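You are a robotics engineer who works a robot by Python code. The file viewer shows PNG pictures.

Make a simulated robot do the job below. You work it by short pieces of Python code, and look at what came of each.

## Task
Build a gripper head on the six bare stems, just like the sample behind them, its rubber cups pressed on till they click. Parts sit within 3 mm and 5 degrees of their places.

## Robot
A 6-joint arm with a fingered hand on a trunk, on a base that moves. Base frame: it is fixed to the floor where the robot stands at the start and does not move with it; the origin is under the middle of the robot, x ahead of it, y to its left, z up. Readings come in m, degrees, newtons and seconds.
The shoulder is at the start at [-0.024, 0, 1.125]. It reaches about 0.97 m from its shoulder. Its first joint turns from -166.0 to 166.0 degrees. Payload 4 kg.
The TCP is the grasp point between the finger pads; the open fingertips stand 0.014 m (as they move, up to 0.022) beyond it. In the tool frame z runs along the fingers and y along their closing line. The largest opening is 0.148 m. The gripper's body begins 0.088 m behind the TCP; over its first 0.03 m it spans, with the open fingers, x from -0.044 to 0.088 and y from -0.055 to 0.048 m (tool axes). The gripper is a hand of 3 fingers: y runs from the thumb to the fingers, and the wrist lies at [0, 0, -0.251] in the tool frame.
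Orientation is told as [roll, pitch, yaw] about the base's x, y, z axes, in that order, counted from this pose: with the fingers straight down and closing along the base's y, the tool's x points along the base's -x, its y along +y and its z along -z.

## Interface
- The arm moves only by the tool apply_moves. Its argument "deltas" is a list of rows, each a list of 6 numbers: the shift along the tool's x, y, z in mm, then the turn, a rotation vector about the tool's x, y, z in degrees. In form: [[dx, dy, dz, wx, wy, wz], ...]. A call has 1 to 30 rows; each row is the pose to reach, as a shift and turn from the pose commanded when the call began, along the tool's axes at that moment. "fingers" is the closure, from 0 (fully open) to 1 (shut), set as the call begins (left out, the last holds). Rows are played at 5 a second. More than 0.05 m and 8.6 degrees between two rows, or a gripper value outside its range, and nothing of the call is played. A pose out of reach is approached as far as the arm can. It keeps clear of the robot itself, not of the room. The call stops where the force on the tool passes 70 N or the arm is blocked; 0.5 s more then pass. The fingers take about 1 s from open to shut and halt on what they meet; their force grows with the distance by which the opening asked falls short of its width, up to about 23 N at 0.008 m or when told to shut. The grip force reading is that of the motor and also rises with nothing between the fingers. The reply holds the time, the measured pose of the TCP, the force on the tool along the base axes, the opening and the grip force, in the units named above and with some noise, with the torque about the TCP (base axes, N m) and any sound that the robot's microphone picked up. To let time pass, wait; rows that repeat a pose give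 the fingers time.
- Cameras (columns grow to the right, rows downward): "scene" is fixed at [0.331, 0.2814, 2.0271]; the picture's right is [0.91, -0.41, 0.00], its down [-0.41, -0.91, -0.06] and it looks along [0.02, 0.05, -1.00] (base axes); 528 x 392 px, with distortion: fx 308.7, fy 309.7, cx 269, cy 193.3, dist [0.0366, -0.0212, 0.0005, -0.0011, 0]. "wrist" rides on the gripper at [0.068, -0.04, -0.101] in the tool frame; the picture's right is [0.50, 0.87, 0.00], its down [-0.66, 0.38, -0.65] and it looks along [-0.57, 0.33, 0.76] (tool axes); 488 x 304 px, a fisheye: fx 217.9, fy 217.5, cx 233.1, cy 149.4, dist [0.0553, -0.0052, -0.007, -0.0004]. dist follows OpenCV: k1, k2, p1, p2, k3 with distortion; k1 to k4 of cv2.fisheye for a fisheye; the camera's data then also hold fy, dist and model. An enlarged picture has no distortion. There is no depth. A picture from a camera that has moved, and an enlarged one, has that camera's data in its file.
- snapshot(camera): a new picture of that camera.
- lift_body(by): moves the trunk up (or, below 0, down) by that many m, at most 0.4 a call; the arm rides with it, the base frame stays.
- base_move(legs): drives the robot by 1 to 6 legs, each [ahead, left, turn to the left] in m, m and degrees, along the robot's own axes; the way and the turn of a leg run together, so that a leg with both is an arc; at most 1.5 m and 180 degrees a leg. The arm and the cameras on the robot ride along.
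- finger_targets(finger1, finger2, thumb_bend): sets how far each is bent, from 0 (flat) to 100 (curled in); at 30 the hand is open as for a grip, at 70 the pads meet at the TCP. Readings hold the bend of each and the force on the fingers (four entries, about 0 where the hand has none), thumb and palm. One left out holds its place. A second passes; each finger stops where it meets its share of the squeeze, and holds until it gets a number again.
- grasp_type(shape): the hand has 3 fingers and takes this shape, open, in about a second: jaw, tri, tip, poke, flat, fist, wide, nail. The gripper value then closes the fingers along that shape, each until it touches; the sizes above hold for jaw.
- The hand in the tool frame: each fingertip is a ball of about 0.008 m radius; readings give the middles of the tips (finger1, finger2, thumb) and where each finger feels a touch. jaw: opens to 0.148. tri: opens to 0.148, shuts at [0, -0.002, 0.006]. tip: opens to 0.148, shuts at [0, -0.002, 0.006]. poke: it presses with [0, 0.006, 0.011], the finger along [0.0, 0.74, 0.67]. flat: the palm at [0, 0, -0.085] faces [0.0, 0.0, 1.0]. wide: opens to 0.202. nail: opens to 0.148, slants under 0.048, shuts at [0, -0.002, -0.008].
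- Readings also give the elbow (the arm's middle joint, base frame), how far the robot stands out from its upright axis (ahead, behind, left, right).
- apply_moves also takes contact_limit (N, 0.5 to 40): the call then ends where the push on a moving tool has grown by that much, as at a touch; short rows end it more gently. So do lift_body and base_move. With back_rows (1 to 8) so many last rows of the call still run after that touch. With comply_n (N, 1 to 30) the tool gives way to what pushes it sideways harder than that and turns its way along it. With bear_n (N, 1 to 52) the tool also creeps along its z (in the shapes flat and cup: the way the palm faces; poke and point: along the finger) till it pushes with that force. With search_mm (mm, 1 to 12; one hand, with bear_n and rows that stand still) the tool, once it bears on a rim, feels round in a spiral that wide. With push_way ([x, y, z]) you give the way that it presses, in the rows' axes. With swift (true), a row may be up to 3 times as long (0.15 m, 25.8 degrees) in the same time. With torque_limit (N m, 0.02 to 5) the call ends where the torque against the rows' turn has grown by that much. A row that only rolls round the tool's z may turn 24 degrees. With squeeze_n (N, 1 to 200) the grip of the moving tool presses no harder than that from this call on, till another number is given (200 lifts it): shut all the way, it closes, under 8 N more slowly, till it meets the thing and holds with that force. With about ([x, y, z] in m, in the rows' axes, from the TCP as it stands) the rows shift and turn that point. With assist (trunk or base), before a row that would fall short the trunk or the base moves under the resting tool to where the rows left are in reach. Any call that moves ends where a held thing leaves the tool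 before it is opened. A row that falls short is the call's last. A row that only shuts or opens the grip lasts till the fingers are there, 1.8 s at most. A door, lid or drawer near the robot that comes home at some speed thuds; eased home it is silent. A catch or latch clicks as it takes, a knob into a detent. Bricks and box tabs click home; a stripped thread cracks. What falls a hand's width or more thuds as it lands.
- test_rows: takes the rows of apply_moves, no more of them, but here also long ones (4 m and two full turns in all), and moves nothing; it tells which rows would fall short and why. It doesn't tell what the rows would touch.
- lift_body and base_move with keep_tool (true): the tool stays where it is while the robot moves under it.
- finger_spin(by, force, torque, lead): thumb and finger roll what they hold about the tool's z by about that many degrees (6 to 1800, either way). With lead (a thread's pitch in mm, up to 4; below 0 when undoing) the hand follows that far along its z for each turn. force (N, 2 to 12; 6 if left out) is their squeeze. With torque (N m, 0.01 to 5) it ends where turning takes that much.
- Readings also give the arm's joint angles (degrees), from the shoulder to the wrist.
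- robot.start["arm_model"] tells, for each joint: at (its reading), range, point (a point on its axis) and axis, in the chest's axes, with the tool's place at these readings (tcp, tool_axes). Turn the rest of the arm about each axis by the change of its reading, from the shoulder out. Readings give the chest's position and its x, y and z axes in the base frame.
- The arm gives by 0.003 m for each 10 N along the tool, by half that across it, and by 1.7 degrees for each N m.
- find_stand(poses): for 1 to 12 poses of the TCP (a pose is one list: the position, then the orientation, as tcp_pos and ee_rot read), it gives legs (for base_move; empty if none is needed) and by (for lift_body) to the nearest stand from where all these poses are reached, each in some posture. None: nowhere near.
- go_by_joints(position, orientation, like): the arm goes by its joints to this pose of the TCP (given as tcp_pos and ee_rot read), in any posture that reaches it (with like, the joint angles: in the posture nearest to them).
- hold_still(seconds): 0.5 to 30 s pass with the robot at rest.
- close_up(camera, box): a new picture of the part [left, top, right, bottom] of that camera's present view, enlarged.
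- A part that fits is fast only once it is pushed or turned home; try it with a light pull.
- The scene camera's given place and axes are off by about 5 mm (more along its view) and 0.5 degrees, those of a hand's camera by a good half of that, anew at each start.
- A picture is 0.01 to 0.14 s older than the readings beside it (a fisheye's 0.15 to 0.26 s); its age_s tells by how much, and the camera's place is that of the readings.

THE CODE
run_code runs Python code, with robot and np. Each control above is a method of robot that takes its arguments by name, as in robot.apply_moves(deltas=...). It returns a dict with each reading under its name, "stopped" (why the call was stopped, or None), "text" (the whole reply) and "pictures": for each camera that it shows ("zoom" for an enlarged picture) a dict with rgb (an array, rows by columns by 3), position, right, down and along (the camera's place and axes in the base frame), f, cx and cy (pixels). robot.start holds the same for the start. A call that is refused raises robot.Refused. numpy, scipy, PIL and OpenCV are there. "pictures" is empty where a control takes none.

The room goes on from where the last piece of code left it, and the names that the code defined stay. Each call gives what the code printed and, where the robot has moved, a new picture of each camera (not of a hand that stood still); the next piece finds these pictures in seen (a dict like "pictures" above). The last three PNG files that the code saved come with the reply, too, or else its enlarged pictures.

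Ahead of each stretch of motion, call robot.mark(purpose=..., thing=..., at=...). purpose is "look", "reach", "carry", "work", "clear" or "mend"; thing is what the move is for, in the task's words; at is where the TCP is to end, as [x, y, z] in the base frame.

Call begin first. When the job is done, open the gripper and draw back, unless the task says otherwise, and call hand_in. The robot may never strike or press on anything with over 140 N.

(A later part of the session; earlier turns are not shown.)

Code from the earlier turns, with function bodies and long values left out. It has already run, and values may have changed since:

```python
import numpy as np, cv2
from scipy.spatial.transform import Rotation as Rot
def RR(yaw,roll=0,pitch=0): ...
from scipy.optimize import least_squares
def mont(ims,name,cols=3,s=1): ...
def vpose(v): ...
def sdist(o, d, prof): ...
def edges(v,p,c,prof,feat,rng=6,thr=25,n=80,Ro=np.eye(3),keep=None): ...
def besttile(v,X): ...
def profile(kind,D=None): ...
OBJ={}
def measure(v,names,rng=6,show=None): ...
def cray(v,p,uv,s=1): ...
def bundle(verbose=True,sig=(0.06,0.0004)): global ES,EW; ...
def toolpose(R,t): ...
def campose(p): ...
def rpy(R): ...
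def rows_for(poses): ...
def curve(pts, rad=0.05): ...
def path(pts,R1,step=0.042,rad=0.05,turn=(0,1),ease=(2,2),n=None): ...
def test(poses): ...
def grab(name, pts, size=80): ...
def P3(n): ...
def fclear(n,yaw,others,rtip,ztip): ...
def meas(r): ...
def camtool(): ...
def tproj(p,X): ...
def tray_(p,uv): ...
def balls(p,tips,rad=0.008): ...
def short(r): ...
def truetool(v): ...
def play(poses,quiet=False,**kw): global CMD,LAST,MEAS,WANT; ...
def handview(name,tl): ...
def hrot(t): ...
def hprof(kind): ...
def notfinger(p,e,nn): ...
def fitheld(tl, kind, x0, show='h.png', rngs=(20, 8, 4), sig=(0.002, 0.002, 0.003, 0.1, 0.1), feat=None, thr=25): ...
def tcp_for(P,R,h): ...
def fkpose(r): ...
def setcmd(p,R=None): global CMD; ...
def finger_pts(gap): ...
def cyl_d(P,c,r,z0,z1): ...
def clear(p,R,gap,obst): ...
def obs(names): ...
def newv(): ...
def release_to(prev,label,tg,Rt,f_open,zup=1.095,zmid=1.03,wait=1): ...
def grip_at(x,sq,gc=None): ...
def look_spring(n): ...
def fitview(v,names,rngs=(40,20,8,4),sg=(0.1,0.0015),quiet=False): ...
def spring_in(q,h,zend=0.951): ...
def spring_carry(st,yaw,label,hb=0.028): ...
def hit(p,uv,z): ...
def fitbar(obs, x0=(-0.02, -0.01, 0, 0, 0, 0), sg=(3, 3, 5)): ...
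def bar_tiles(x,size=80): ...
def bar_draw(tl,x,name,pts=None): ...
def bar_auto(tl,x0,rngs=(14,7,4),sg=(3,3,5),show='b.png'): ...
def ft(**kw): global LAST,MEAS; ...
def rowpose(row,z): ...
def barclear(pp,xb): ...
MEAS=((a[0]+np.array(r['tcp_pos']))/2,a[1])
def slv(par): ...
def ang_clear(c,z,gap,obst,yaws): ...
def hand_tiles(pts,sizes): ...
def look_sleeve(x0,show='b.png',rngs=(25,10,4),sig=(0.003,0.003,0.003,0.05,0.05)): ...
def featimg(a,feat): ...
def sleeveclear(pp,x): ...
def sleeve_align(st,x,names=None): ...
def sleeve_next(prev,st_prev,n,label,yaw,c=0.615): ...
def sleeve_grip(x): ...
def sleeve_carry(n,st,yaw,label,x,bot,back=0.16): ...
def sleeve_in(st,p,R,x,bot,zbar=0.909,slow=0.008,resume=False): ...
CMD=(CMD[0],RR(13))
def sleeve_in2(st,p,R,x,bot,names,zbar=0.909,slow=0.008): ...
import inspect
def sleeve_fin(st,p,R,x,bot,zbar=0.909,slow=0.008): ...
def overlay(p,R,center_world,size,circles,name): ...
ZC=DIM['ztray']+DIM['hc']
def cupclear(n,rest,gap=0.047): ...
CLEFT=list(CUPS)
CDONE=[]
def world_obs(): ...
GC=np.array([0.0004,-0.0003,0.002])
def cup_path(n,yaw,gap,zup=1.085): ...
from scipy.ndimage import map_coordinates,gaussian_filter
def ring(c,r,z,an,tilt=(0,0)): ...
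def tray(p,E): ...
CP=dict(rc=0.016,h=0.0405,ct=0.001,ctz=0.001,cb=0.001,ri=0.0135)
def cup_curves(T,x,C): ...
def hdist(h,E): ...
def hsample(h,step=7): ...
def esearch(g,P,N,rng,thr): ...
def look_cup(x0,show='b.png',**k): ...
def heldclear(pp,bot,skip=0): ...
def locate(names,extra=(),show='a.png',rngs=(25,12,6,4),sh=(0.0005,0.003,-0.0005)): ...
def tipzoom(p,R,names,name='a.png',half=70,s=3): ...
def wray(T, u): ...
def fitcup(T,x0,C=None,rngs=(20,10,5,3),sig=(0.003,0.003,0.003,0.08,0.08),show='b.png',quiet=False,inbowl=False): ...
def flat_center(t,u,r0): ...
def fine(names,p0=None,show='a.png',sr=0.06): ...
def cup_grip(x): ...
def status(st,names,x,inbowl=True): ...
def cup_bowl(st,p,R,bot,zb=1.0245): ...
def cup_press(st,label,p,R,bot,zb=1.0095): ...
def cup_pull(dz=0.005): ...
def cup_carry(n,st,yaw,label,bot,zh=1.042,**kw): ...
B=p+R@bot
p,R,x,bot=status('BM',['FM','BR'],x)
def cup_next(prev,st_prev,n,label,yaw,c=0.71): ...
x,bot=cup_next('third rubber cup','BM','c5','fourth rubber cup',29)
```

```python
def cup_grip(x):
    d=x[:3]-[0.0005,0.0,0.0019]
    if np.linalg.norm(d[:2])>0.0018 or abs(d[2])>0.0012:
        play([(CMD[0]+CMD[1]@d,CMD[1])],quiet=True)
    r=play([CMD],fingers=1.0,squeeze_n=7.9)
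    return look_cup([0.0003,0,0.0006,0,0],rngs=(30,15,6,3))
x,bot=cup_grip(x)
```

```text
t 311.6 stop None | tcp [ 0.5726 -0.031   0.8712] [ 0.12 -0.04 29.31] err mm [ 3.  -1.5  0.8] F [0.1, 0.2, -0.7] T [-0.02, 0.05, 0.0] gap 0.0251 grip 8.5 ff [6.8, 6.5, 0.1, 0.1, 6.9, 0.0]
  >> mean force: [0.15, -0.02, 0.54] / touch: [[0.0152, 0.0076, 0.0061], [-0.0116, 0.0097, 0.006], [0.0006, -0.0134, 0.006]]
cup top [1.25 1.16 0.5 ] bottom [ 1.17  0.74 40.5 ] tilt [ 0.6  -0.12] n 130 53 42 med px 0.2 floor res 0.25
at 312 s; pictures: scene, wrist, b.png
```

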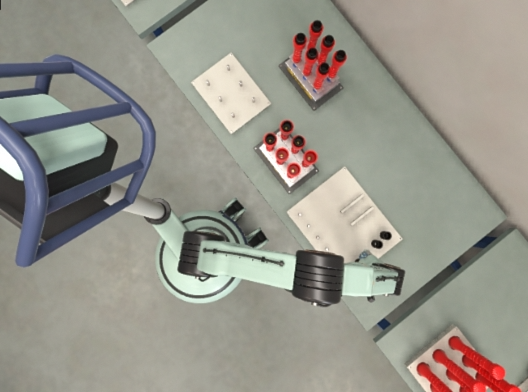

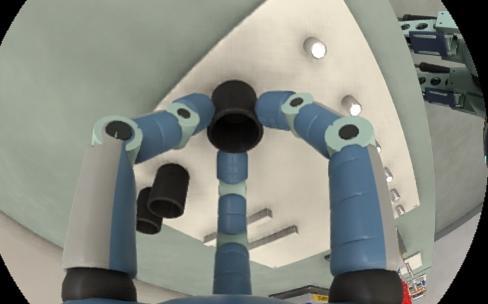

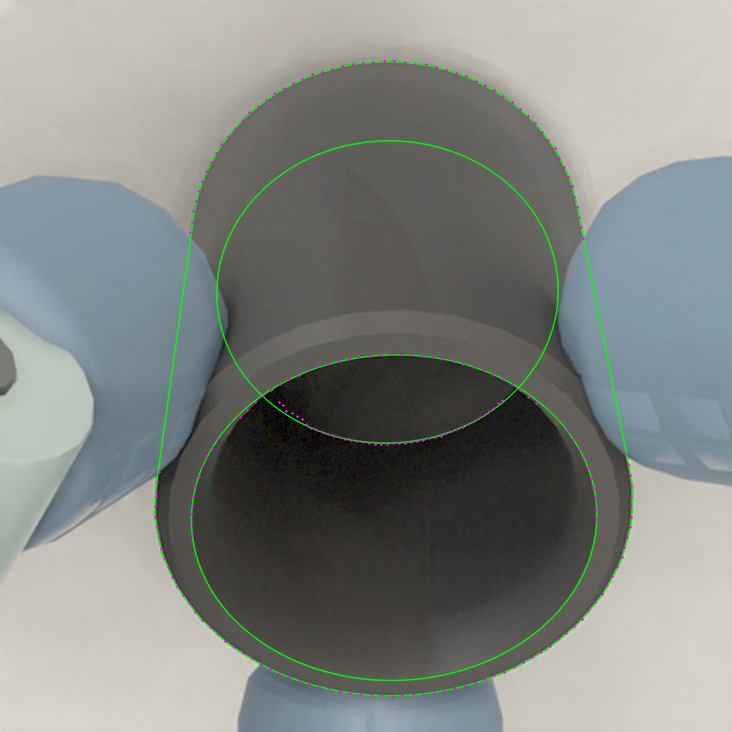

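```python
r=cup_carry('c5','FM',29,'fourth rubber cup',bot)
p,R,x,bot=status('FM',['FR','BR'],x,False)
```

```text
[50, 59, 70, 84, 105, 130, 160, 184, 157, 133, 108, 82, 56, 41, 42, 41, 31, 15, 7, 6]
t 315.9 stop None | tcp [0.4543 0.4352 1.0837] [ 0.06 -0.03 29.27] err mm [-2.9 -2.1  1.3] F [-0.4, 0.4, -0.2] T [0.01, 0.0, 0.02] gap 0.025 grip 8.0 ff [7.1, 6.4, 0.1, 0.0, 6.8, 0.0]
  >> touch: [[0.0152, 0.0086, 0.0061], [-0.0121, 0.009, 0.006], [0.0013, -0.0139, 0.006]]
cup top [ 1.67  1.3  -0.83] bottom [ 1.15  1.26 39.16] tilt [ 0.06 -0.75] n 95 53 43 med px 0.22 floor res -0.01
 fine [0.4541 0.4372 1.0843] [ 0.07 -0.04 29.3 ] vs cmd [-3.1 -0.   1.8] vs readings [0.  2.3 0.1] ['FR', 'BR'] res mm [-0.06 -0.05  0.06  0.05]
 bottom off [-3.32  0.49] 1.0452 top off [-3.79  0.22] 1.0852
at 316 s; pictures: scene, wrist, b.png, a.png
```

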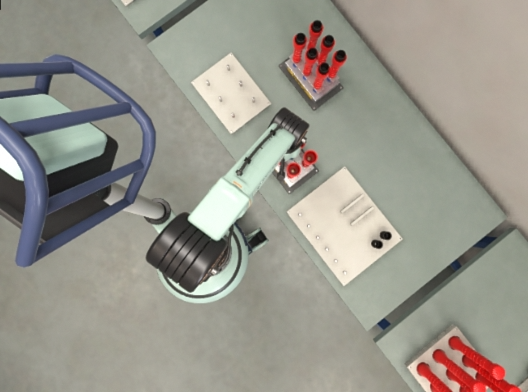

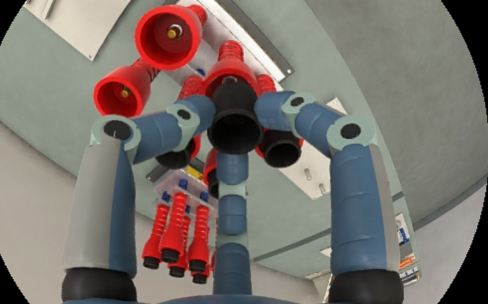

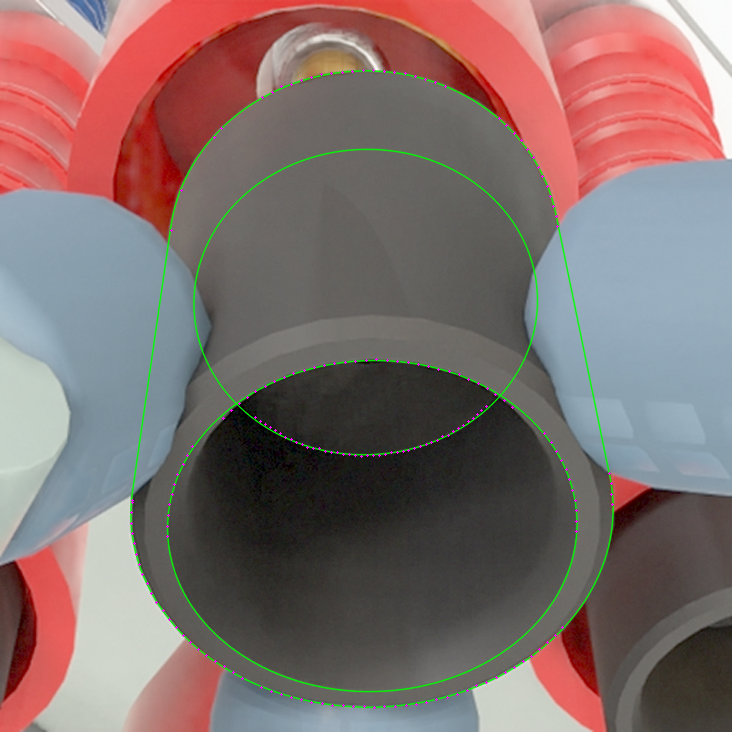

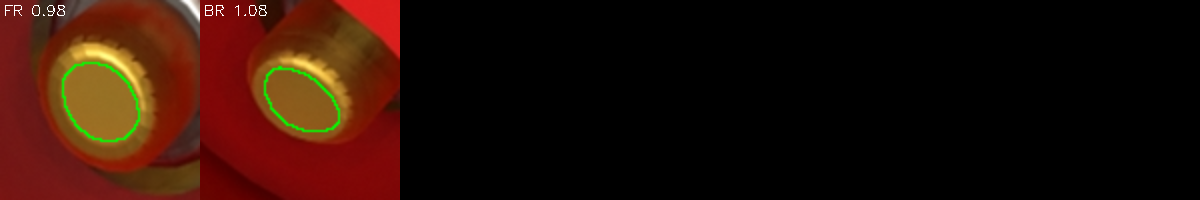

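```python
r=cup_bowl('FM',p+[0.0005,0,-0.0004],R,bot)
p,R,x,bot=status('FM',['FR','BR'],x)
B=p+R@bot
assert np.linalg.norm(B[:2]-OBJ['FM'][1])<0.0025 and abs(p[2]-MEAS[0][2])<0.0025
r=cup_press('FM','fourth rubber cup',p,R,bot)
p,R,x,bot=status('FM',['FR','BR'],x)
```

```text
t 316.9 stop None | tcp [0.4568 0.4327 1.0634] [ 0.1  -0.01 29.31] err mm [-0.7 -4.  -0.3] F [0.4, 0.9, -0.6] T [-0.01, -0.01, 0.02] gap 0.0251 grip 7.8 ff [7.3, 6.3, 0.1, 0.0, 6.8, 0.0]
  >> touch: [[0.0152, 0.0081, 0.0062], [-0.0125, 0.0092, 0.0062], [0.0002, -0.0138, 0.006]]
cup top [ 1.68  1.35 -0.86] bottom [ 1.08  1.3  39.14] tilt [ 0.08 -0.87] n 69 53 43 med px 0.21 floor res -0.54
 fine [0.4573 0.4356 1.0645] [ 0.1  -0.05 29.34] vs cmd [-0.2 -1.1  0.8] vs readings [0.5 3.  0.7] ['FR', 'BR'] res mm [-0.06 -0.07  0.06  0.08]
 bottom off [-0.13 -1.04] 1.0254 top off [-0.68 -1.37] 1.0654
t 318.6 stop None | tcp [0.4574 0.4347 1.05  ] [ 0.16 -0.14 29.26] err mm [ 0.  -1.9  1.3] F [-1.1, -0.2, 4.1] T [0.02, 0.02, 0.0] gap 0.0264 grip 7.6 ff [9.1, 6.4, 0.1, 0.0, 7.4, 0.1]
  >> touch: [[0.015, 0.0095, 0.0052], [-0.0117, 0.0093, 0.006], [0.0002, -0.0141, 0.0058]] / heard: snap
cup top [ 1.58  1.25 -1.59] bottom [ 1.63  1.04 38.41] tilt [0.3  0.07] n 68 53 30 med px 0.19 floor res -0.57
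 fine [0.4578 0.4374 1.0507] [ 0.16 -0.14 29.35] vs cmd [0.4 0.7 2.1] vs readings [0.5 2.9 0.7] ['FR', 'BR'] res mm [-0.2  -0.17  0.2   0.18]
 bottom off [0.05 0.28] 1.0123 top off [-0.05  0.34] 1.0523
at 319 s; pictures: scene, wrist, b.png, a.png
```

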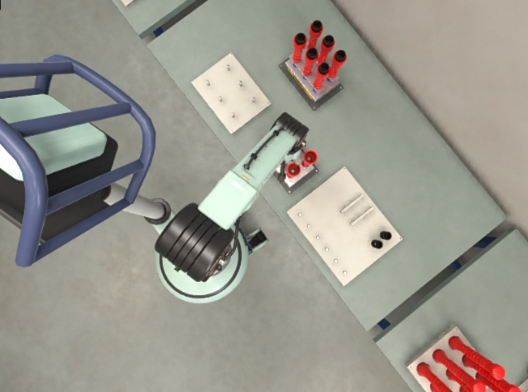

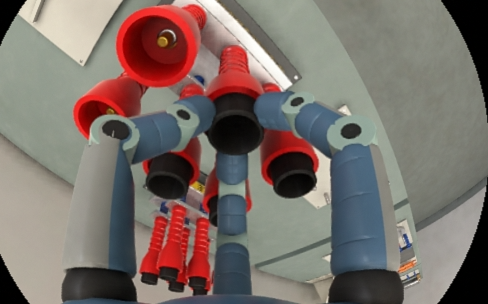

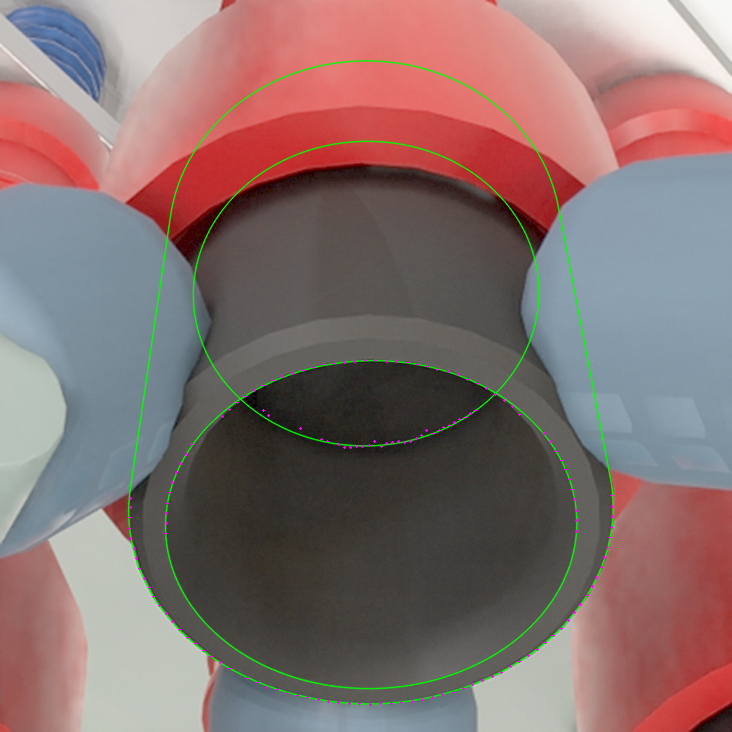

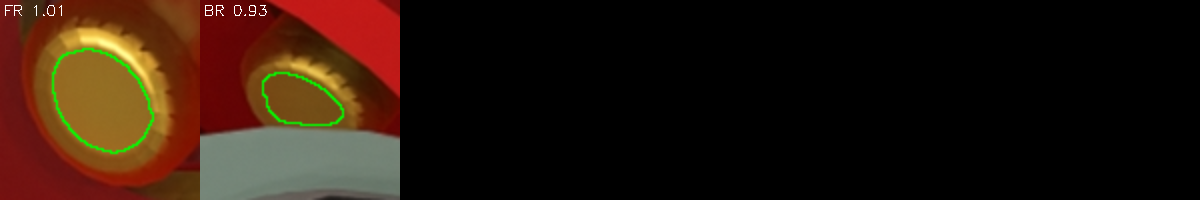

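```python
r=cup_pull(0.005)
p,R,x,bot=status('FM',['FR','BR'],x)
for n in ('c4','c3'): print(n,{y:round(clear(np.r_[OBJ[n][1],ZC+0.002],RR(y),0.044,obs([m for m in CLEFT if m!=n]))*1000) for y in range(-30,56,5)})
```

```text
t 319.4 stop None | tcp [0.4571 0.4344 1.0512] [ 0.14 -0.08 29.34] err mm [-0.3 -2.2 -2.5] F [-1.0, 0.5, -7.3] T [0.09, 0.02, 0.04] gap 0.026 grip 8.0 ff [7.5, 5.7, 0.0, 0.0, 6.2, 0.0]
  >> mean force: [-0.12, -0.72, -7.45] / touch: [[0.0148, 0.0087, 0.0051], [-0.0124, 0.0091, 0.0057], [0.0006, -0.0142, 0.0058]]
cup top [ 1.5   1.29 -0.18] bottom [ 1.59  1.14 39.82] tilt [0.21 0.12] n 68 52 36 med px 0.28 floor res -0.48
 fine [0.4576 0.4375 1.0512] [ 0.14 -0.07 29.35] vs cmd [ 0.2  0.9 -2.4] vs readings [ 0.4  3.2 -0.1] ['FR', 'BR'] res mm [-0.06 -0.04  0.06  0.04]
 bottom off [-0.13  0.51] 1.0114 top off [-0.12  0.57] 1.0514
c4 {-30: -6, -25: -8, -20: -9, -15: -10, -10: -10, -5: -10, 0: -9, 5: -8, 10: -6, 15: -4, 20: -1, 25: 2, 30: 5, 35: 8, 40: 11, 45: 14, 50: 16, 55: 13}
c3 {-30: 5, -25: 8, -20: 11, -15: 14, -10: 16, -5: 13, 0: 10, 5: 7, 10: 4, 15: 1, 20: -2, 25: -4, 30: -6, 35: -8, 40: -9, 45: -10, 50: -10, 55: -10}
at 319 s; pictures: scene, wrist, b.png, a.png
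```

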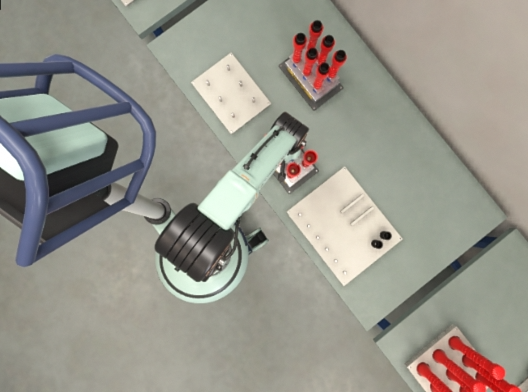

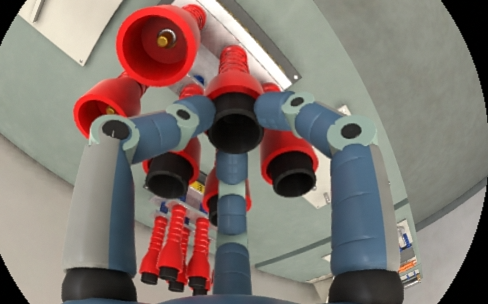

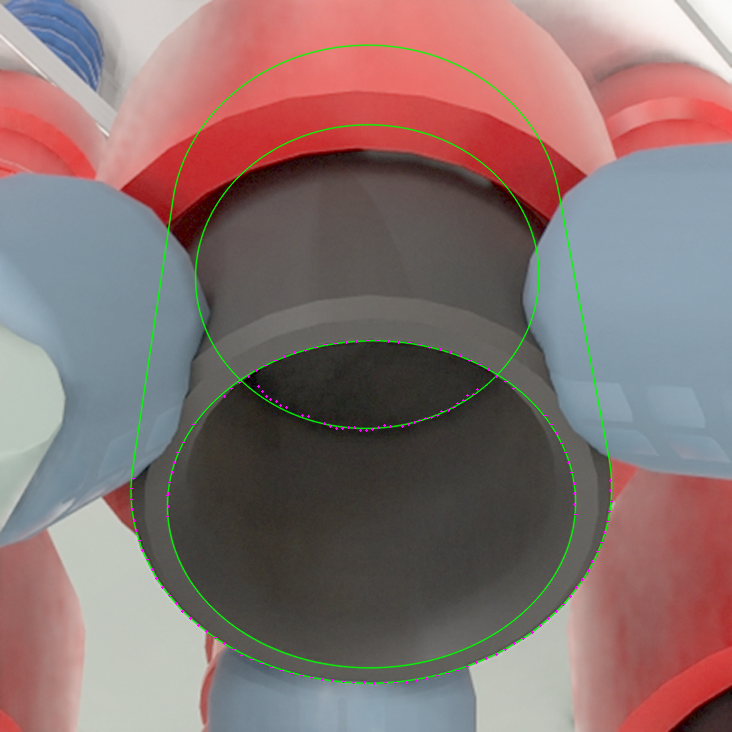

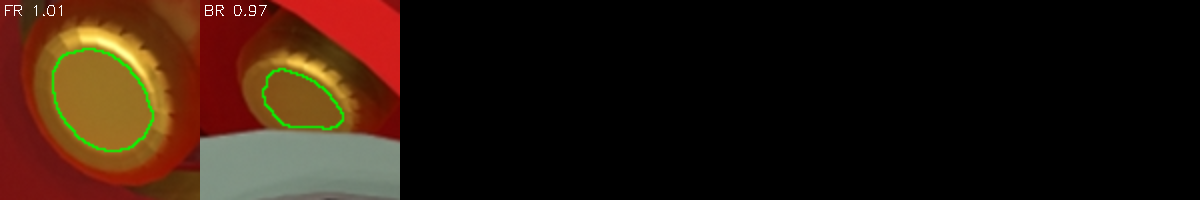

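```python
exec(inspect.getsource(cup_next).replace("setcmd(np.r_[(CMD[0][:2]+m[:2])/2,m[2]])","setcmd(np.r_[(CMD[0][:2]+m[:2])/2+[0.002,0],m[2]])"))
x,bot=cup_next('fourth rubber cup','FM','c4','fifth rubber cup',41)
```

```text
[5, 25, 39, 49, 52, 68, 93, 121, 152, 184, 216, 198, 166, 135, 107, 77, 44, 18, 6, 6]
t 321.2 stop None | tcp [0.4572 0.4346 1.0507] [ 0.08 -0.09 29.34] err mm [-0.2 -2.1 -3. ] F [-1.1, 1.1, -0.5] T [0.03, 0.02, 0.05] gap 0.0433 grip 0.1 ff [0.0, 0.0, 0.1, 0.0, 0.0, 0.0]
  >> mean force: [-0.02, -0.27, -0.33]
[3, 24, 38, 49, 51, 66, 91, 120, 151, 184, 215, 199, 167, 136, 107, 77, 44, 18, 6, 6]
t 325.8 stop None | tcp [0.6612 0.0069 0.8719] [ 0.04 -0.05 41.27] err mm [ 0.  -2.   1.6] F [-0.6, -0.8, 0.5] T [-0.03, 0.02, 0.03] gap 0.0432 grip 0.0 ff [0.1, 0.0, 0.0, 0.0, 0.0, 0.0]
cup top [1.42 1.54 1.43] bottom [ 1.41  1.5  41.43] tilt [ 0.06 -0.01] n 171 53 43 med px 0.19 floor res 0.42
at 326 s; pictures: scene, wrist, b.png
```

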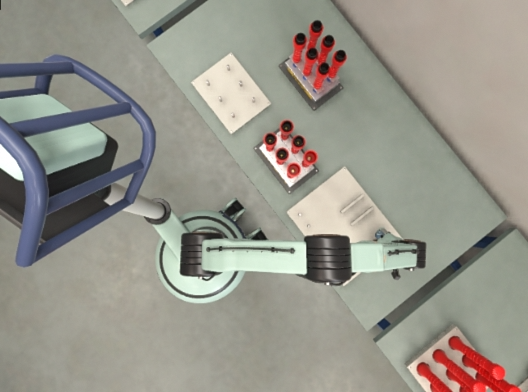

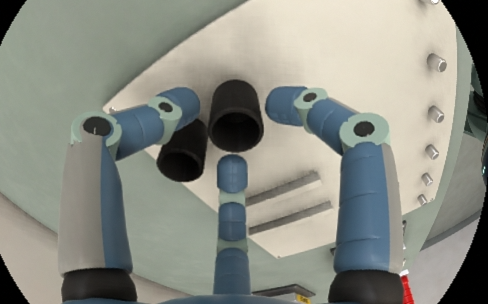

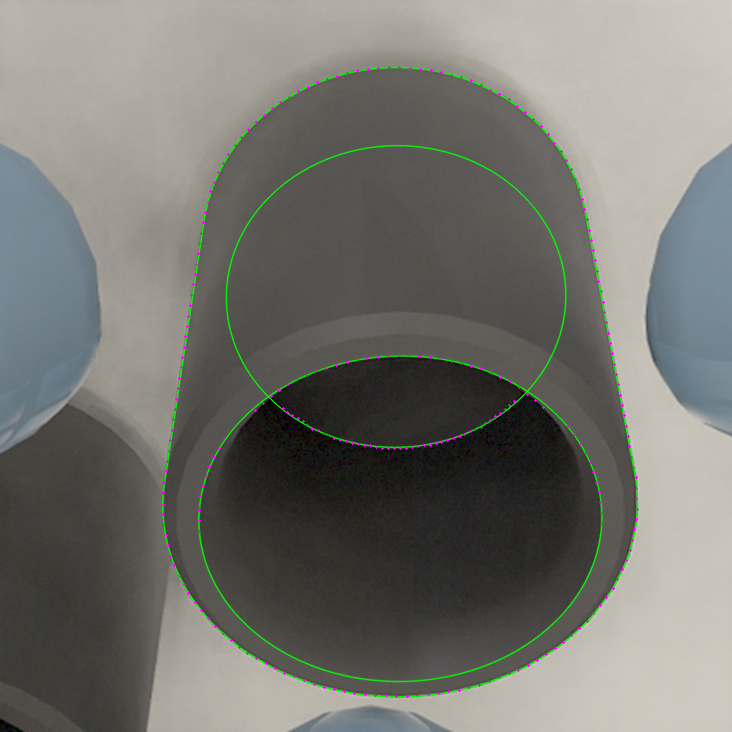

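```python
r=play([CMD],fingers=1.0,squeeze_n=7.9)
x,bot=look_cup([0.0008,0.0006,0.0003,0,0],rngs=(30,15,6,3))
assert abs(x[2])<0.0025 and np.abs(x[3:]).max()<0.07
setcmd(CMD[0]-[0.003,0,0]);
r=cup_carry('c4','BR',29,'fifth rubber cup',bot)
p,R,x,bot=status('BR',['FR'],x,False)
```

```text
t 326.9 stop None | tcp [0.6612 0.0071 0.8719] [ 0.04 -0.05 41.27] err mm [ 0.  -1.9  1.7] F [0.0, 0.6, -0.8] T [0.01, 0.02, -0.02] gap 0.0282 grip 7.6 ff [5.4, 6.0, 0.0, 0.0, 5.3, 0.0]
  >> mean force: [0.44, -0.26, 0.08] / touch: [[0.013, 0.0088, 0.0046], [-0.0125, 0.0063, 0.0054], [-0.001, -0.0157, 0.0047]]
cup top [0.81 1.14 1.8 ] bottom [ 0.9   1.32 41.8 ] tilt [-0.26  0.12] n 127 53 43 med px 0.19 floor res -0.04
[15, 17, 30, 58, 86, 118, 152, 172, 146, 121, 99, 70, 49, 42, 32, 15, 7, 6]
t 330.8 stop None | tcp [0.5359 0.3888 1.0865] [-0.05 -0.01 29.12] err mm [-1.7 -2.7  2.7] F [0.2, 0.8, -0.8] T [0.01, 0.0, -0.01] gap 0.0278 grip 7.6 ff [6.1, 7.6, 0.0, 0.1, 6.4, 0.1]
  >> touch: [[0.0131, 0.0091, 0.0055], [-0.0126, 0.0071, 0.0054], [-0.001, -0.0151, 0.0053]]
cup top [-0.02  0.96  1.05] bottom [ 0.75  1.78 41.03] tilt [-1.17  1.11] n 106 52 40 med px 0.2 floor res -0.03
 fine [0.5359 0.3923 1.0863] [-0.06 -0.03 29.14] vs cmd [-1.7  0.8  2.5] vs readings [0.2 3.4 0.1] ['FR'] res mm [0. 0.]
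 bottom off [-1.77  1.28] 1.0453 top off [-0.73  0.97] 1.0853
at 331 s; pictures: scene, wrist, b.png, a.png
```

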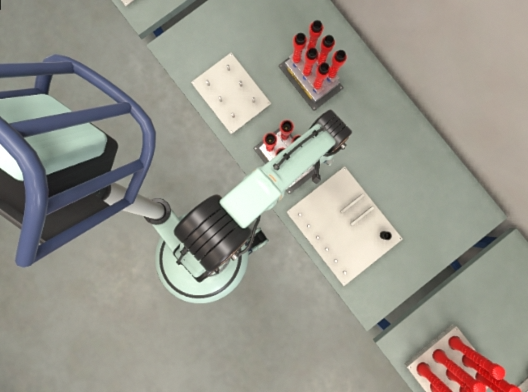

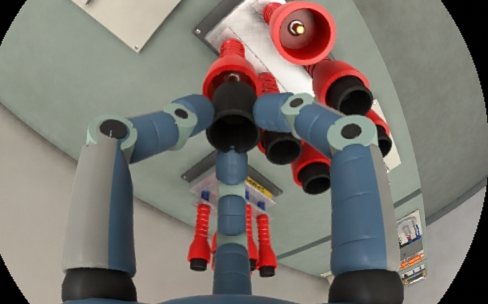

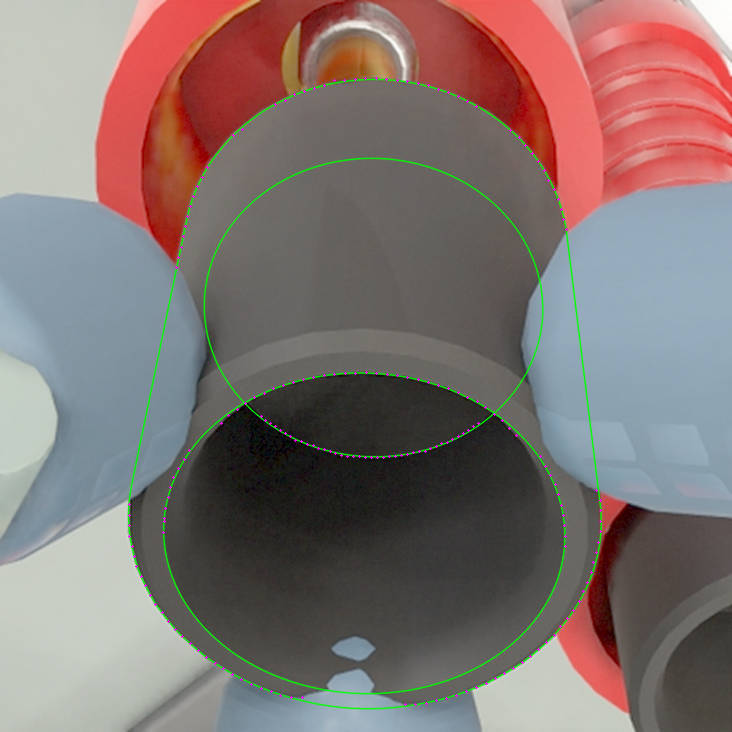

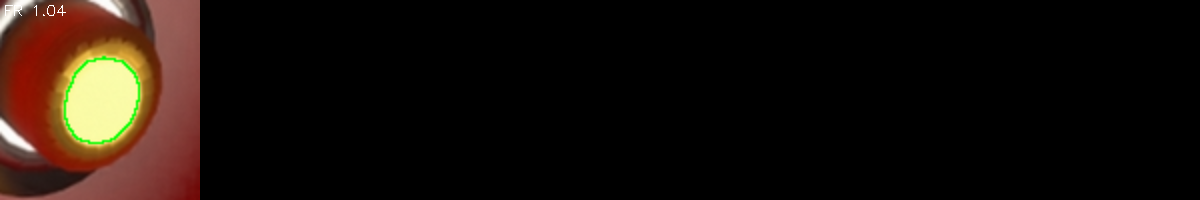

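```python
def cup_marks(names,p,R,show='c.png'):
    out={};ims=[]
    for n in names:
        c=np.r_[OBJ[n][1],1.0513];X=R.T@(c-p);T=hand_tiles([X+[0,0,0.004]],[72])[0]
        g=gaussian_filter(np.log(T['rgb'].astype(float).max(2)+12),0.9);z=X.copy();tl=Rot.from_matrix(R.T@RR(rpy(R)[2])).as_rotvec()[:2]
        for rng in (16,8,4,3):
            h,hi,ho=cup_curves(T,np.r_[z,tl],CP);cu_=ho.points.mean(0);dn=tproj(T,z+[0,0,0.01])[0]-tproj(T,z)[0];dn/=np.linalg.norm(dn)
            P,N=hsample(h,4);k=((P-cu_)@dn<35)&(N@dn<0.1);E1=esearch(g,P[k],N[k],rng,0.08)
            P,N=hsample(hi,4);k=N@dn>-0.1;E2=esearch(g,P[k],N[k],rng,0.035);fs=max(0.5,rng/5)
            def f(z):
                h,hi,ho=cup_curves(T,np.r_[z,tl],CP);r=np.r_[hdist(h,E1),hdist(hi,E2)]/fs
                return np.r_[np.sign(r)*np.sqrt(np.log1p(r*r))*0.5,(z-X)/0.003]
            s=least_squares(f,z+1e-7,x_scale=0.001);z=s.x
        h,hi,ho=cup_curves(T,np.r_[z,tl],CP);r=np.abs(np.r_[hdist(h,E1),hdist(hi,E2)])
        out[n]=c-R@z;print('  by',n,out[n].round(4),'diff mm',((out[n]-p)*1000).round(2),len(E1),len(E2),'med',np.median(r).round(2),'inl',(r<0.6).mean().round(2))
        im=(255*(T['rgb']/255.)**0.55).astype(np.uint8)
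        for hh in (h,hi): cv2.polylines(im,[np.round(hh.points[hh.vertices]*16).astype(np.int32)],True,(0,255,0),1,cv2.LINE_AA,4)
        for e in np.r_[E1,E2]: cv2.circle(im,tuple(np.round(e).astype(int)),1,(255,0,255),-1)
        ims.append(im)
    mont(ims,show,3);return out
o=cup_marks(['BM','FM','BL'],p,R)
```

```text
by BM [0.5365 0.3917 1.0876] diff mm [ 0.56 -0.61  1.32] 90 71 med 0.14 inl 0.96
  by FM [0.5365 0.3916 1.0878] diff mm [ 0.56 -0.66  1.44] 45 65 med 0.14 inl 0.95
  by BL [0.5364 0.3908 1.0883] diff mm [ 0.52 -1.45  1.99] 56 53 med 0.08 inl 0.96
at 331 s; pictures: c.png
```

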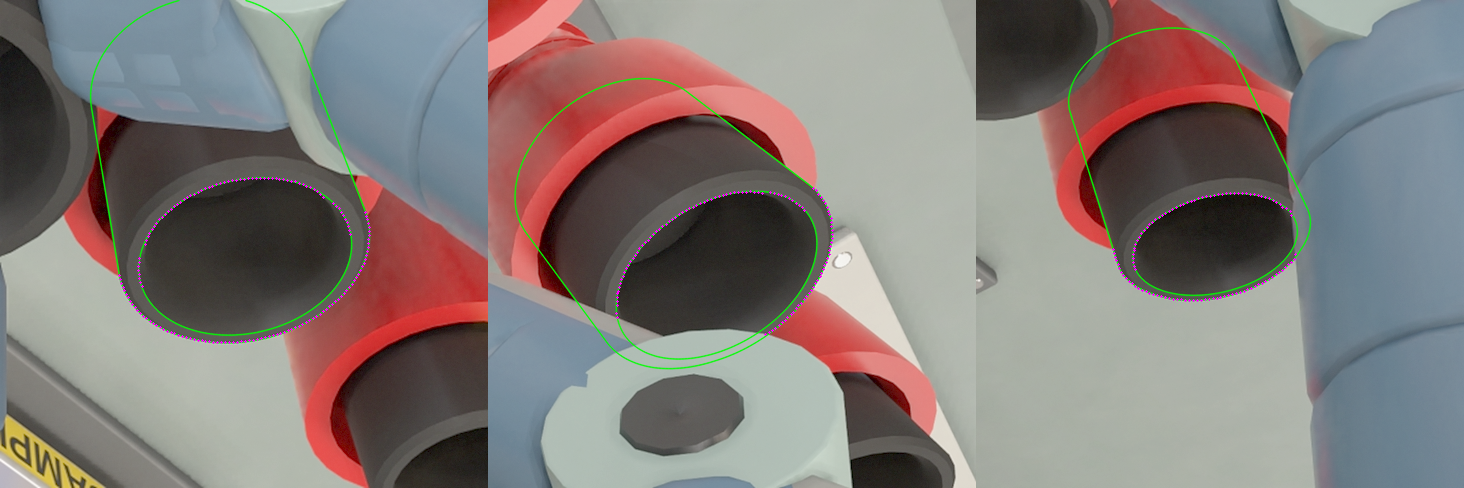

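```python
def status2(st,tips,cups,x,inbowl=True):
    x,bot=look_cup(x,rngs=(24,12,5,3),inbowl=inbowl);p,R=fine(tips,show=None)
    o=cup_marks(cups,p,R,show='a.png');p=np.mean(list(o.values()),0)
    B=p+R@bot;Tp=p+R@x[:3];print(' bottom off',((B[:2]-OBJ[st][1])*1000).round(2),B[2].round(4),'top off',((Tp[:2]-OBJ[st][1])*1000).round(2),Tp[2].round(4))
    return p,R,x,bot,np.ptp(list(o.values()),axis=0).max()
p=np.r_[(o['BM'][:2]+o['FM'][:2])/2,MEAS[0][2]]
r=cup_bowl('BR',p,R,bot)
p,R,x,bot,sp=status2('BR',['FR'],['BM','FM'],x)
B=p+R@bot
assert np.linalg.norm(B[:2]-OBJ['BR'][1])<0.0025 and abs(p[2]-MEAS[0][2])<0.003 and sp<0.001
r=cup_press('BR','fifth rubber cup',p,R,bot)
p,R,x,bot=status('BR',['FR'],x)
```

```text
t 331.8 stop None | tcp [0.5384 0.389  1.0645] [-0.04  0.01 29.14] err mm [ 0.7 -2.1 -1.1] F [0.4, 0.0, -1.1] T [-0.02, 0.01, -0.01] gap 0.0278 grip 7.7 ff [6.1, 7.6, 0.1, 0.0, 6.4, 0.0]
  >> touch: [[0.013, 0.008, 0.0047], [-0.013, 0.0063, 0.0047], [-0.0006, -0.0153, 0.0043]]
cup top [-0.05  0.98  1.12] bottom [ 0.68  1.74 41.1 ] tilt [-1.09  1.05] n 57 48 40 med px 0.13 floor res -0.08
 fine [0.5376 0.3916 1.0648] [-0.05  0.   29.17] vs cmd [-0.1  0.6 -0.8] vs readings [-0.4  2.9  0.1] ['FR'] res mm [0. 0.]
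  by BM [0.5386 0.3905 1.0674] diff mm [ 0.94 -1.14  2.65] 93 78 med 0.13 inl 0.96
  by FM [0.5388 0.3901 1.0681] diff mm [ 1.17 -1.58  3.3 ] 54 52 med 0.29 inl 0.88
 bottom off [ 1.06 -0.74] 1.0266 top off [ 2.05 -1.02] 1.0666
Traceback (most recent call last):
  File "code155", line 11, in <module>
    assert np.linalg.norm(B[:2]-OBJ['BR'][1])<0.0025 and abs(p[2]-MEAS[0][2])<0.003 and sp<0.001
           ^^^^^^^^^^^^^^^^^^^^^^^^^^^^^^^^^^^^^^^^^^^^^^^^^^^^^^^^^^^^^^^^^^^^^^^^^^^^^^^^^^^^^
AssertionError
at 332 s; pictures: scene, wrist, b.png, a.png
```

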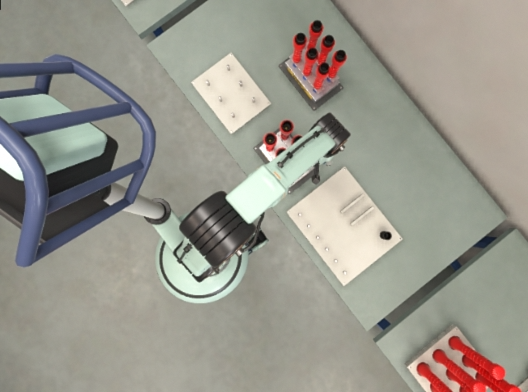

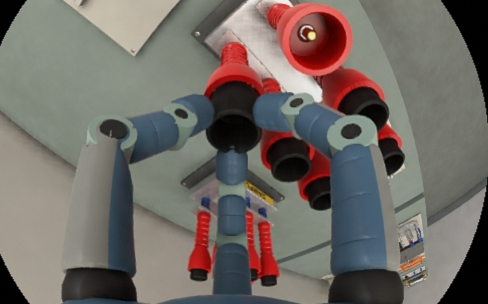

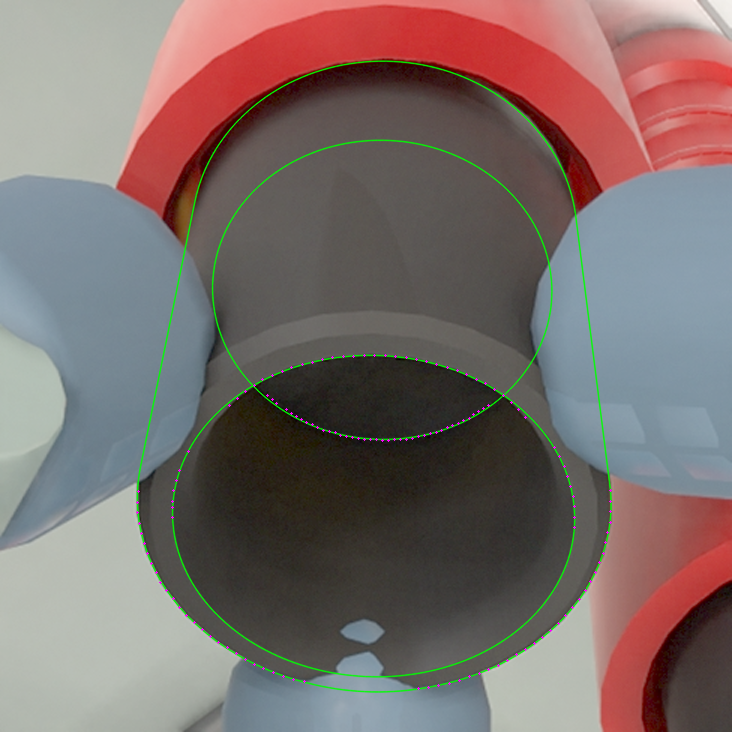

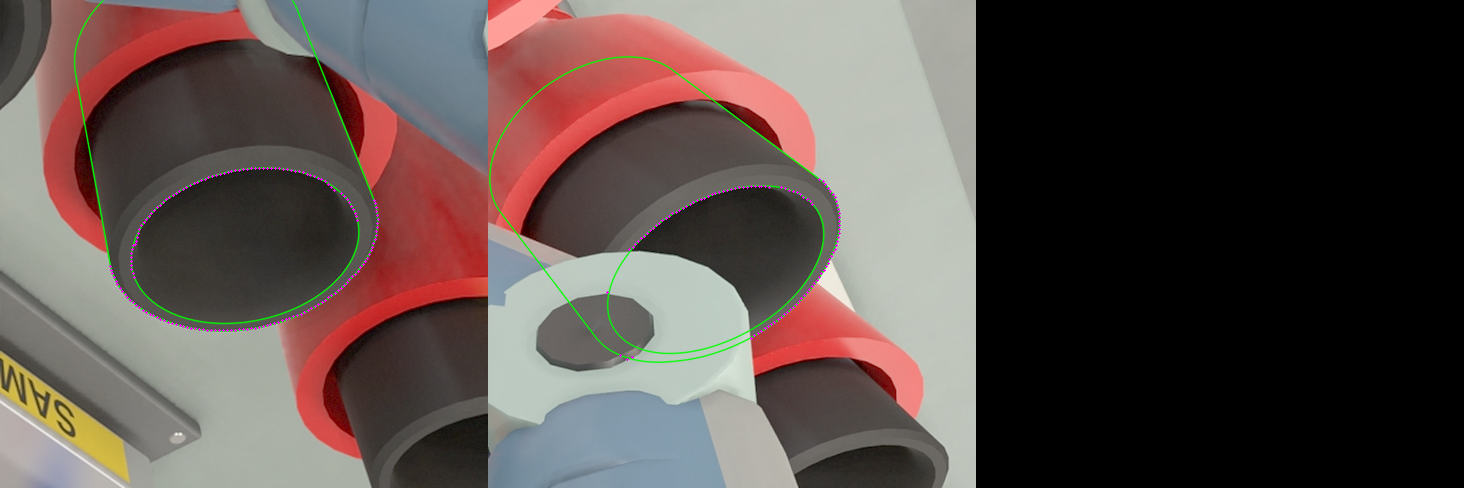

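```python
p=np.array([0.5386,0.3908,1.0646])
r=cup_press('BR','fifth rubber cup',p,R,bot)
p,R,x,bot=status('BR',['FR'],x)
```

```text
t 333.4 stop None | tcp [0.5384 0.3891 1.0524] [-0.06 -0.09 29.1 ] err mm [ 0.8 -2.   1.8] F [-0.1, -0.3, 3.9] T [0.02, -0.03, 0.01] gap 0.0278 grip 7.8 ff [6.3, 7.7, 0.0, 0.1, 6.6, 0.0]
  >> touch: [[0.0131, 0.0094, 0.0048], [-0.0134, 0.0069, 0.0047], [-0.0009, -0.0142, 0.005]]
cup top [-0.02  1.01  0.86] bottom [ 0.76  1.72 40.85] tilt [-1.03  1.11] n 59 48 40 med px 0.18 floor res -0.17
 fine [0.5376 0.3913 1.0528] [-0.04 -0.11 29.14] vs cmd [0.  0.3 2.1] vs readings [0.3 2.2 0. ] ['FR'] res mm [ 0. -0.]
 bottom off [0.01 0.27] 1.0119 top off [0.96 0.01] 1.0519
at 333 s; pictures: scene, wrist, b.png, a.png
```

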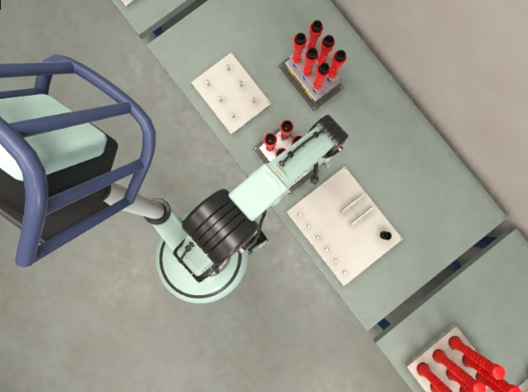

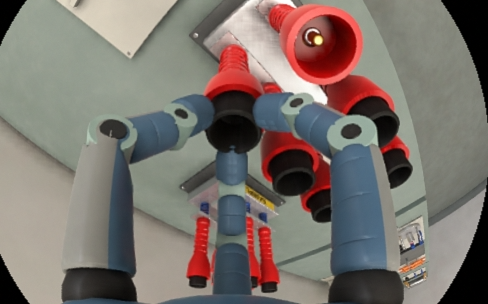

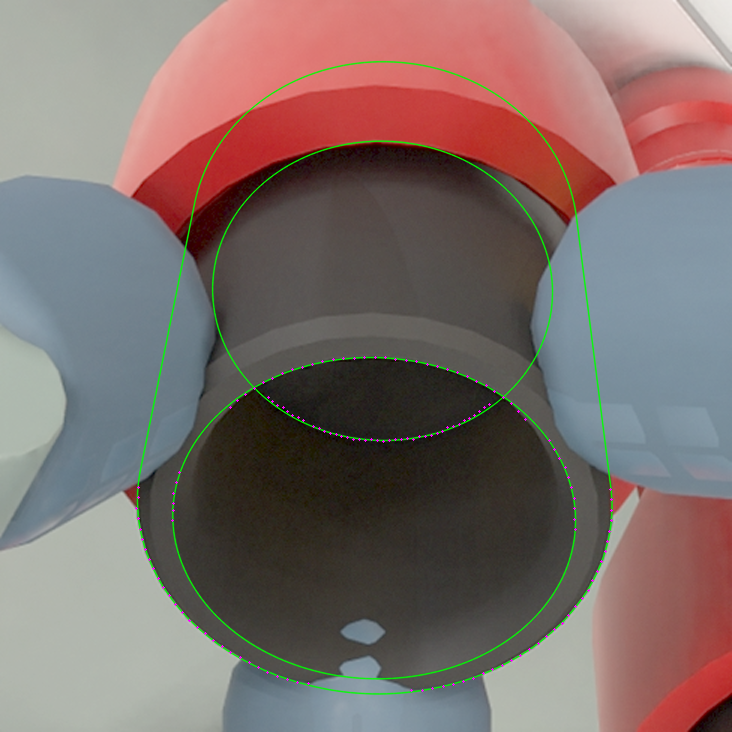

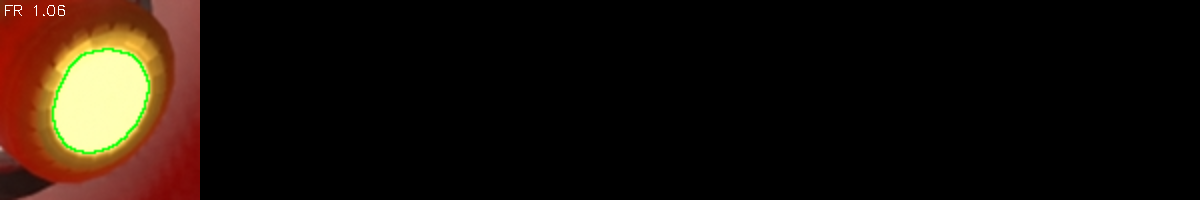

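```python
q=CMD[0].copy()
r=play([(q+[-0.0003,0,-k],CMD[1]) for k in (0.001,0.002)])
p,R,x,bot=status('BR',['FR'],x)
```

```text
t 333.9 stop None | tcp [0.5367 0.3889 1.0517] [-0.17 -0.17 29.08] err mm [-0.6 -2.1  3.1] F [-1.7, 0.4, 4.6] T [0.0, -0.05, 0.0] gap 0.028 grip 7.8 ff [6.8, 8.1, 0.0, 0.1, 7.0, 0.0]
  >> touch: [[0.0124, 0.0092, 0.0042], [-0.0125, 0.0069, 0.005], [-0.001, -0.0154, 0.0048]] / heard: snap
cup top [0.22 1.25 0.62] bottom [ 0.45  1.49 40.62] tilt [-0.35  0.33] n 59 50 40 med px 0.17 floor res -0.07
 fine [0.5373 0.3912 1.0519] [-0.11 -0.16 29.09] vs cmd [-0.1  0.2  3.3] vs readings [ 0.7  2.2 -0. ] ['FR'] res mm [-0.  0.]
 bottom off [0.08 0.14] 1.0113 top off [0.26 0.05] 1.0513
at 334 s; pictures: scene, wrist, b.png, a.png
```

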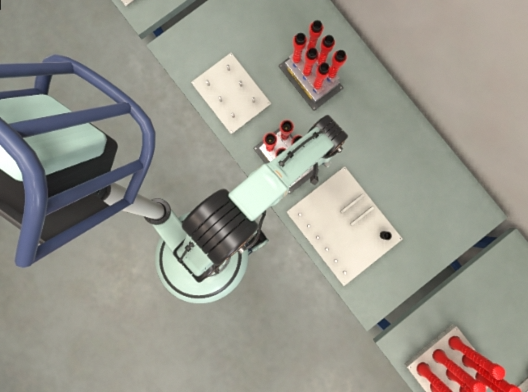

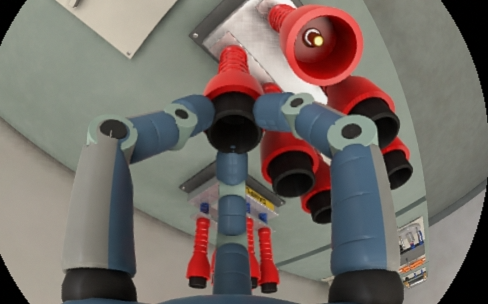

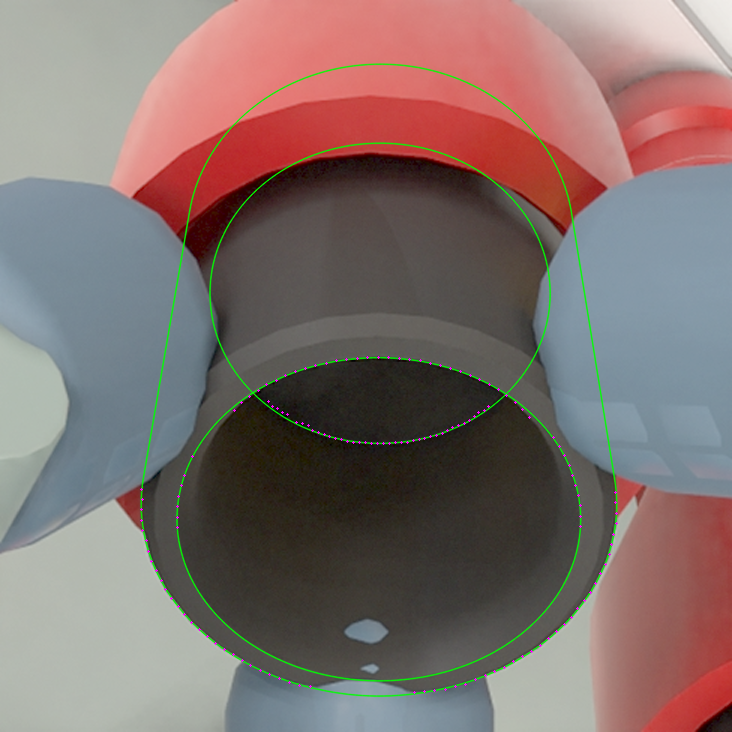

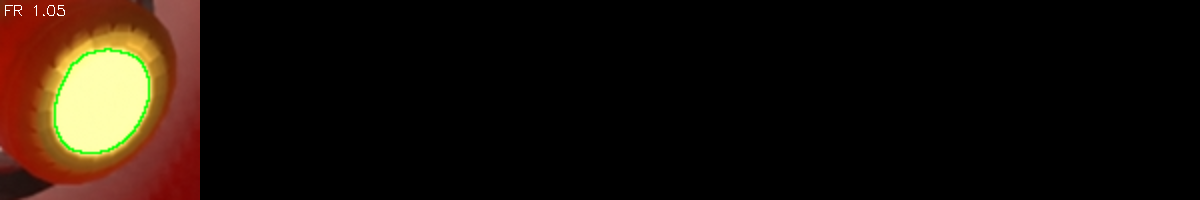

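```python
r=cup_pull(0.0058)
p,R,x,bot=status('BR',['FR'],x)
```

```text
t 334.8 stop None | tcp [0.5374 0.3886 1.0525] [-0.04 -0.05 29.15] err mm [ 0.1 -2.4 -1.9] F [-3.2, 1.3, -6.3] T [-0.03, 0.01, -0.02] gap 0.0275 grip 8.2 ff [5.8, 6.7, 0.1, 0.0, 5.4, 0.0]
  >> mean force: [-2.25, 0.73, -5.86] / touch: [[0.0144, 0.0099, 0.0048], [-0.0122, 0.0081, 0.0059], [-0.0023, -0.0142, 0.0046]]
cup top [0.51 1.78 1.91] bottom [ 0.47  1.86 41.91] tilt [-0.11 -0.06] n 57 45 40 med px 0.17 floor res -0.11
 fine [0.5375 0.391  1.0531] [-0.05 -0.02 29.12] vs cmd [ 0.1 -0.  -1.3] vs readings [0.  2.3 0. ] ['FR'] res mm [ 0. -0.]
 bottom off [-0.03  0.19] 1.0112 top off [-0.06  0.13] 1.0512
at 335 s; pictures: scene, wrist, b.png, a.png
```

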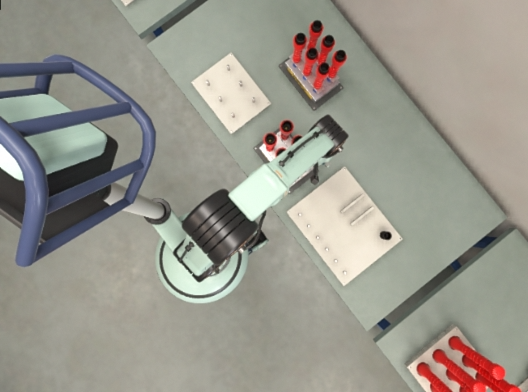

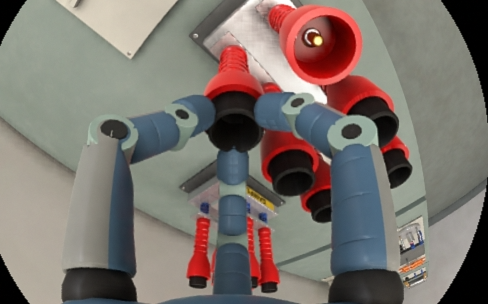

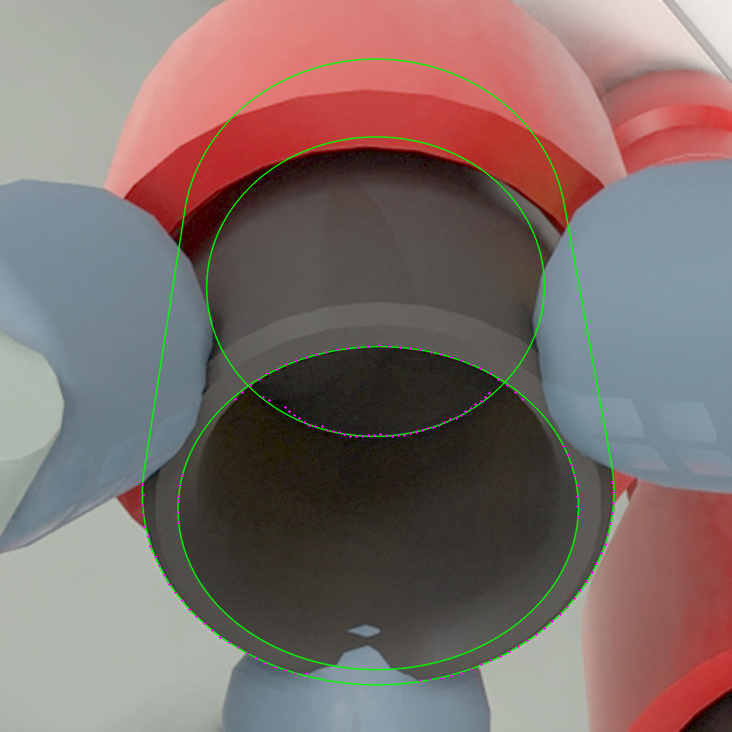

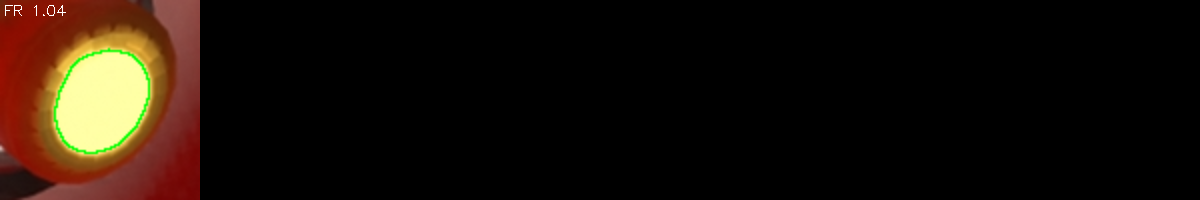

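```python
exec(inspect.getsource(cup_path).replace("min(cl)>2","min(cl[1:])>2"))
x,bot=cup_next('fifth rubber cup','BR','c3','sixth rubber cup',29)
```

```text
[6, 26, 39, 63, 94, 126, 160, 194, 226, 199, 166, 135, 107, 77, 44, 18, 6, 6]
t 336.6 stop None | tcp [0.5373 0.3887 1.0521] [-0.04 -0.13 29.17] err mm [ 0.  -2.3 -2.4] F [-0.2, -0.2, -0.2] T [-0.03, -0.02, 0.01] gap 0.0437 grip 0.0 ff [0.0, 0.0, 0.0, 0.0, 0.0, 0.0]
  >> mean force: [-0.4, -0.16, 0.0]
[3, 25, 39, 63, 94, 126, 159, 193, 226, 199, 167, 136, 107, 77, 44, 18, 6, 6]
t 340.6 stop None | tcp [0.704  0.0236 0.8737] [-0.   -0.05 29.21] err mm [-1.2 -0.7  3.5] F [-0.4, 0.4, -0.8] T [0.0, 0.01, -0.01] gap 0.0441 grip 0.1 ff [0.0, 0.0, 0.0, 0.0, 0.0, 0.0]
cup top [ 0.25 -0.11  5.22] bottom [ 0.2  -0.09 45.22] tilt [-0.03 -0.07] n 166 50 44 med px 0.17 floor res -0.06
at 341 s; pictures: scene, wrist, b.png
```

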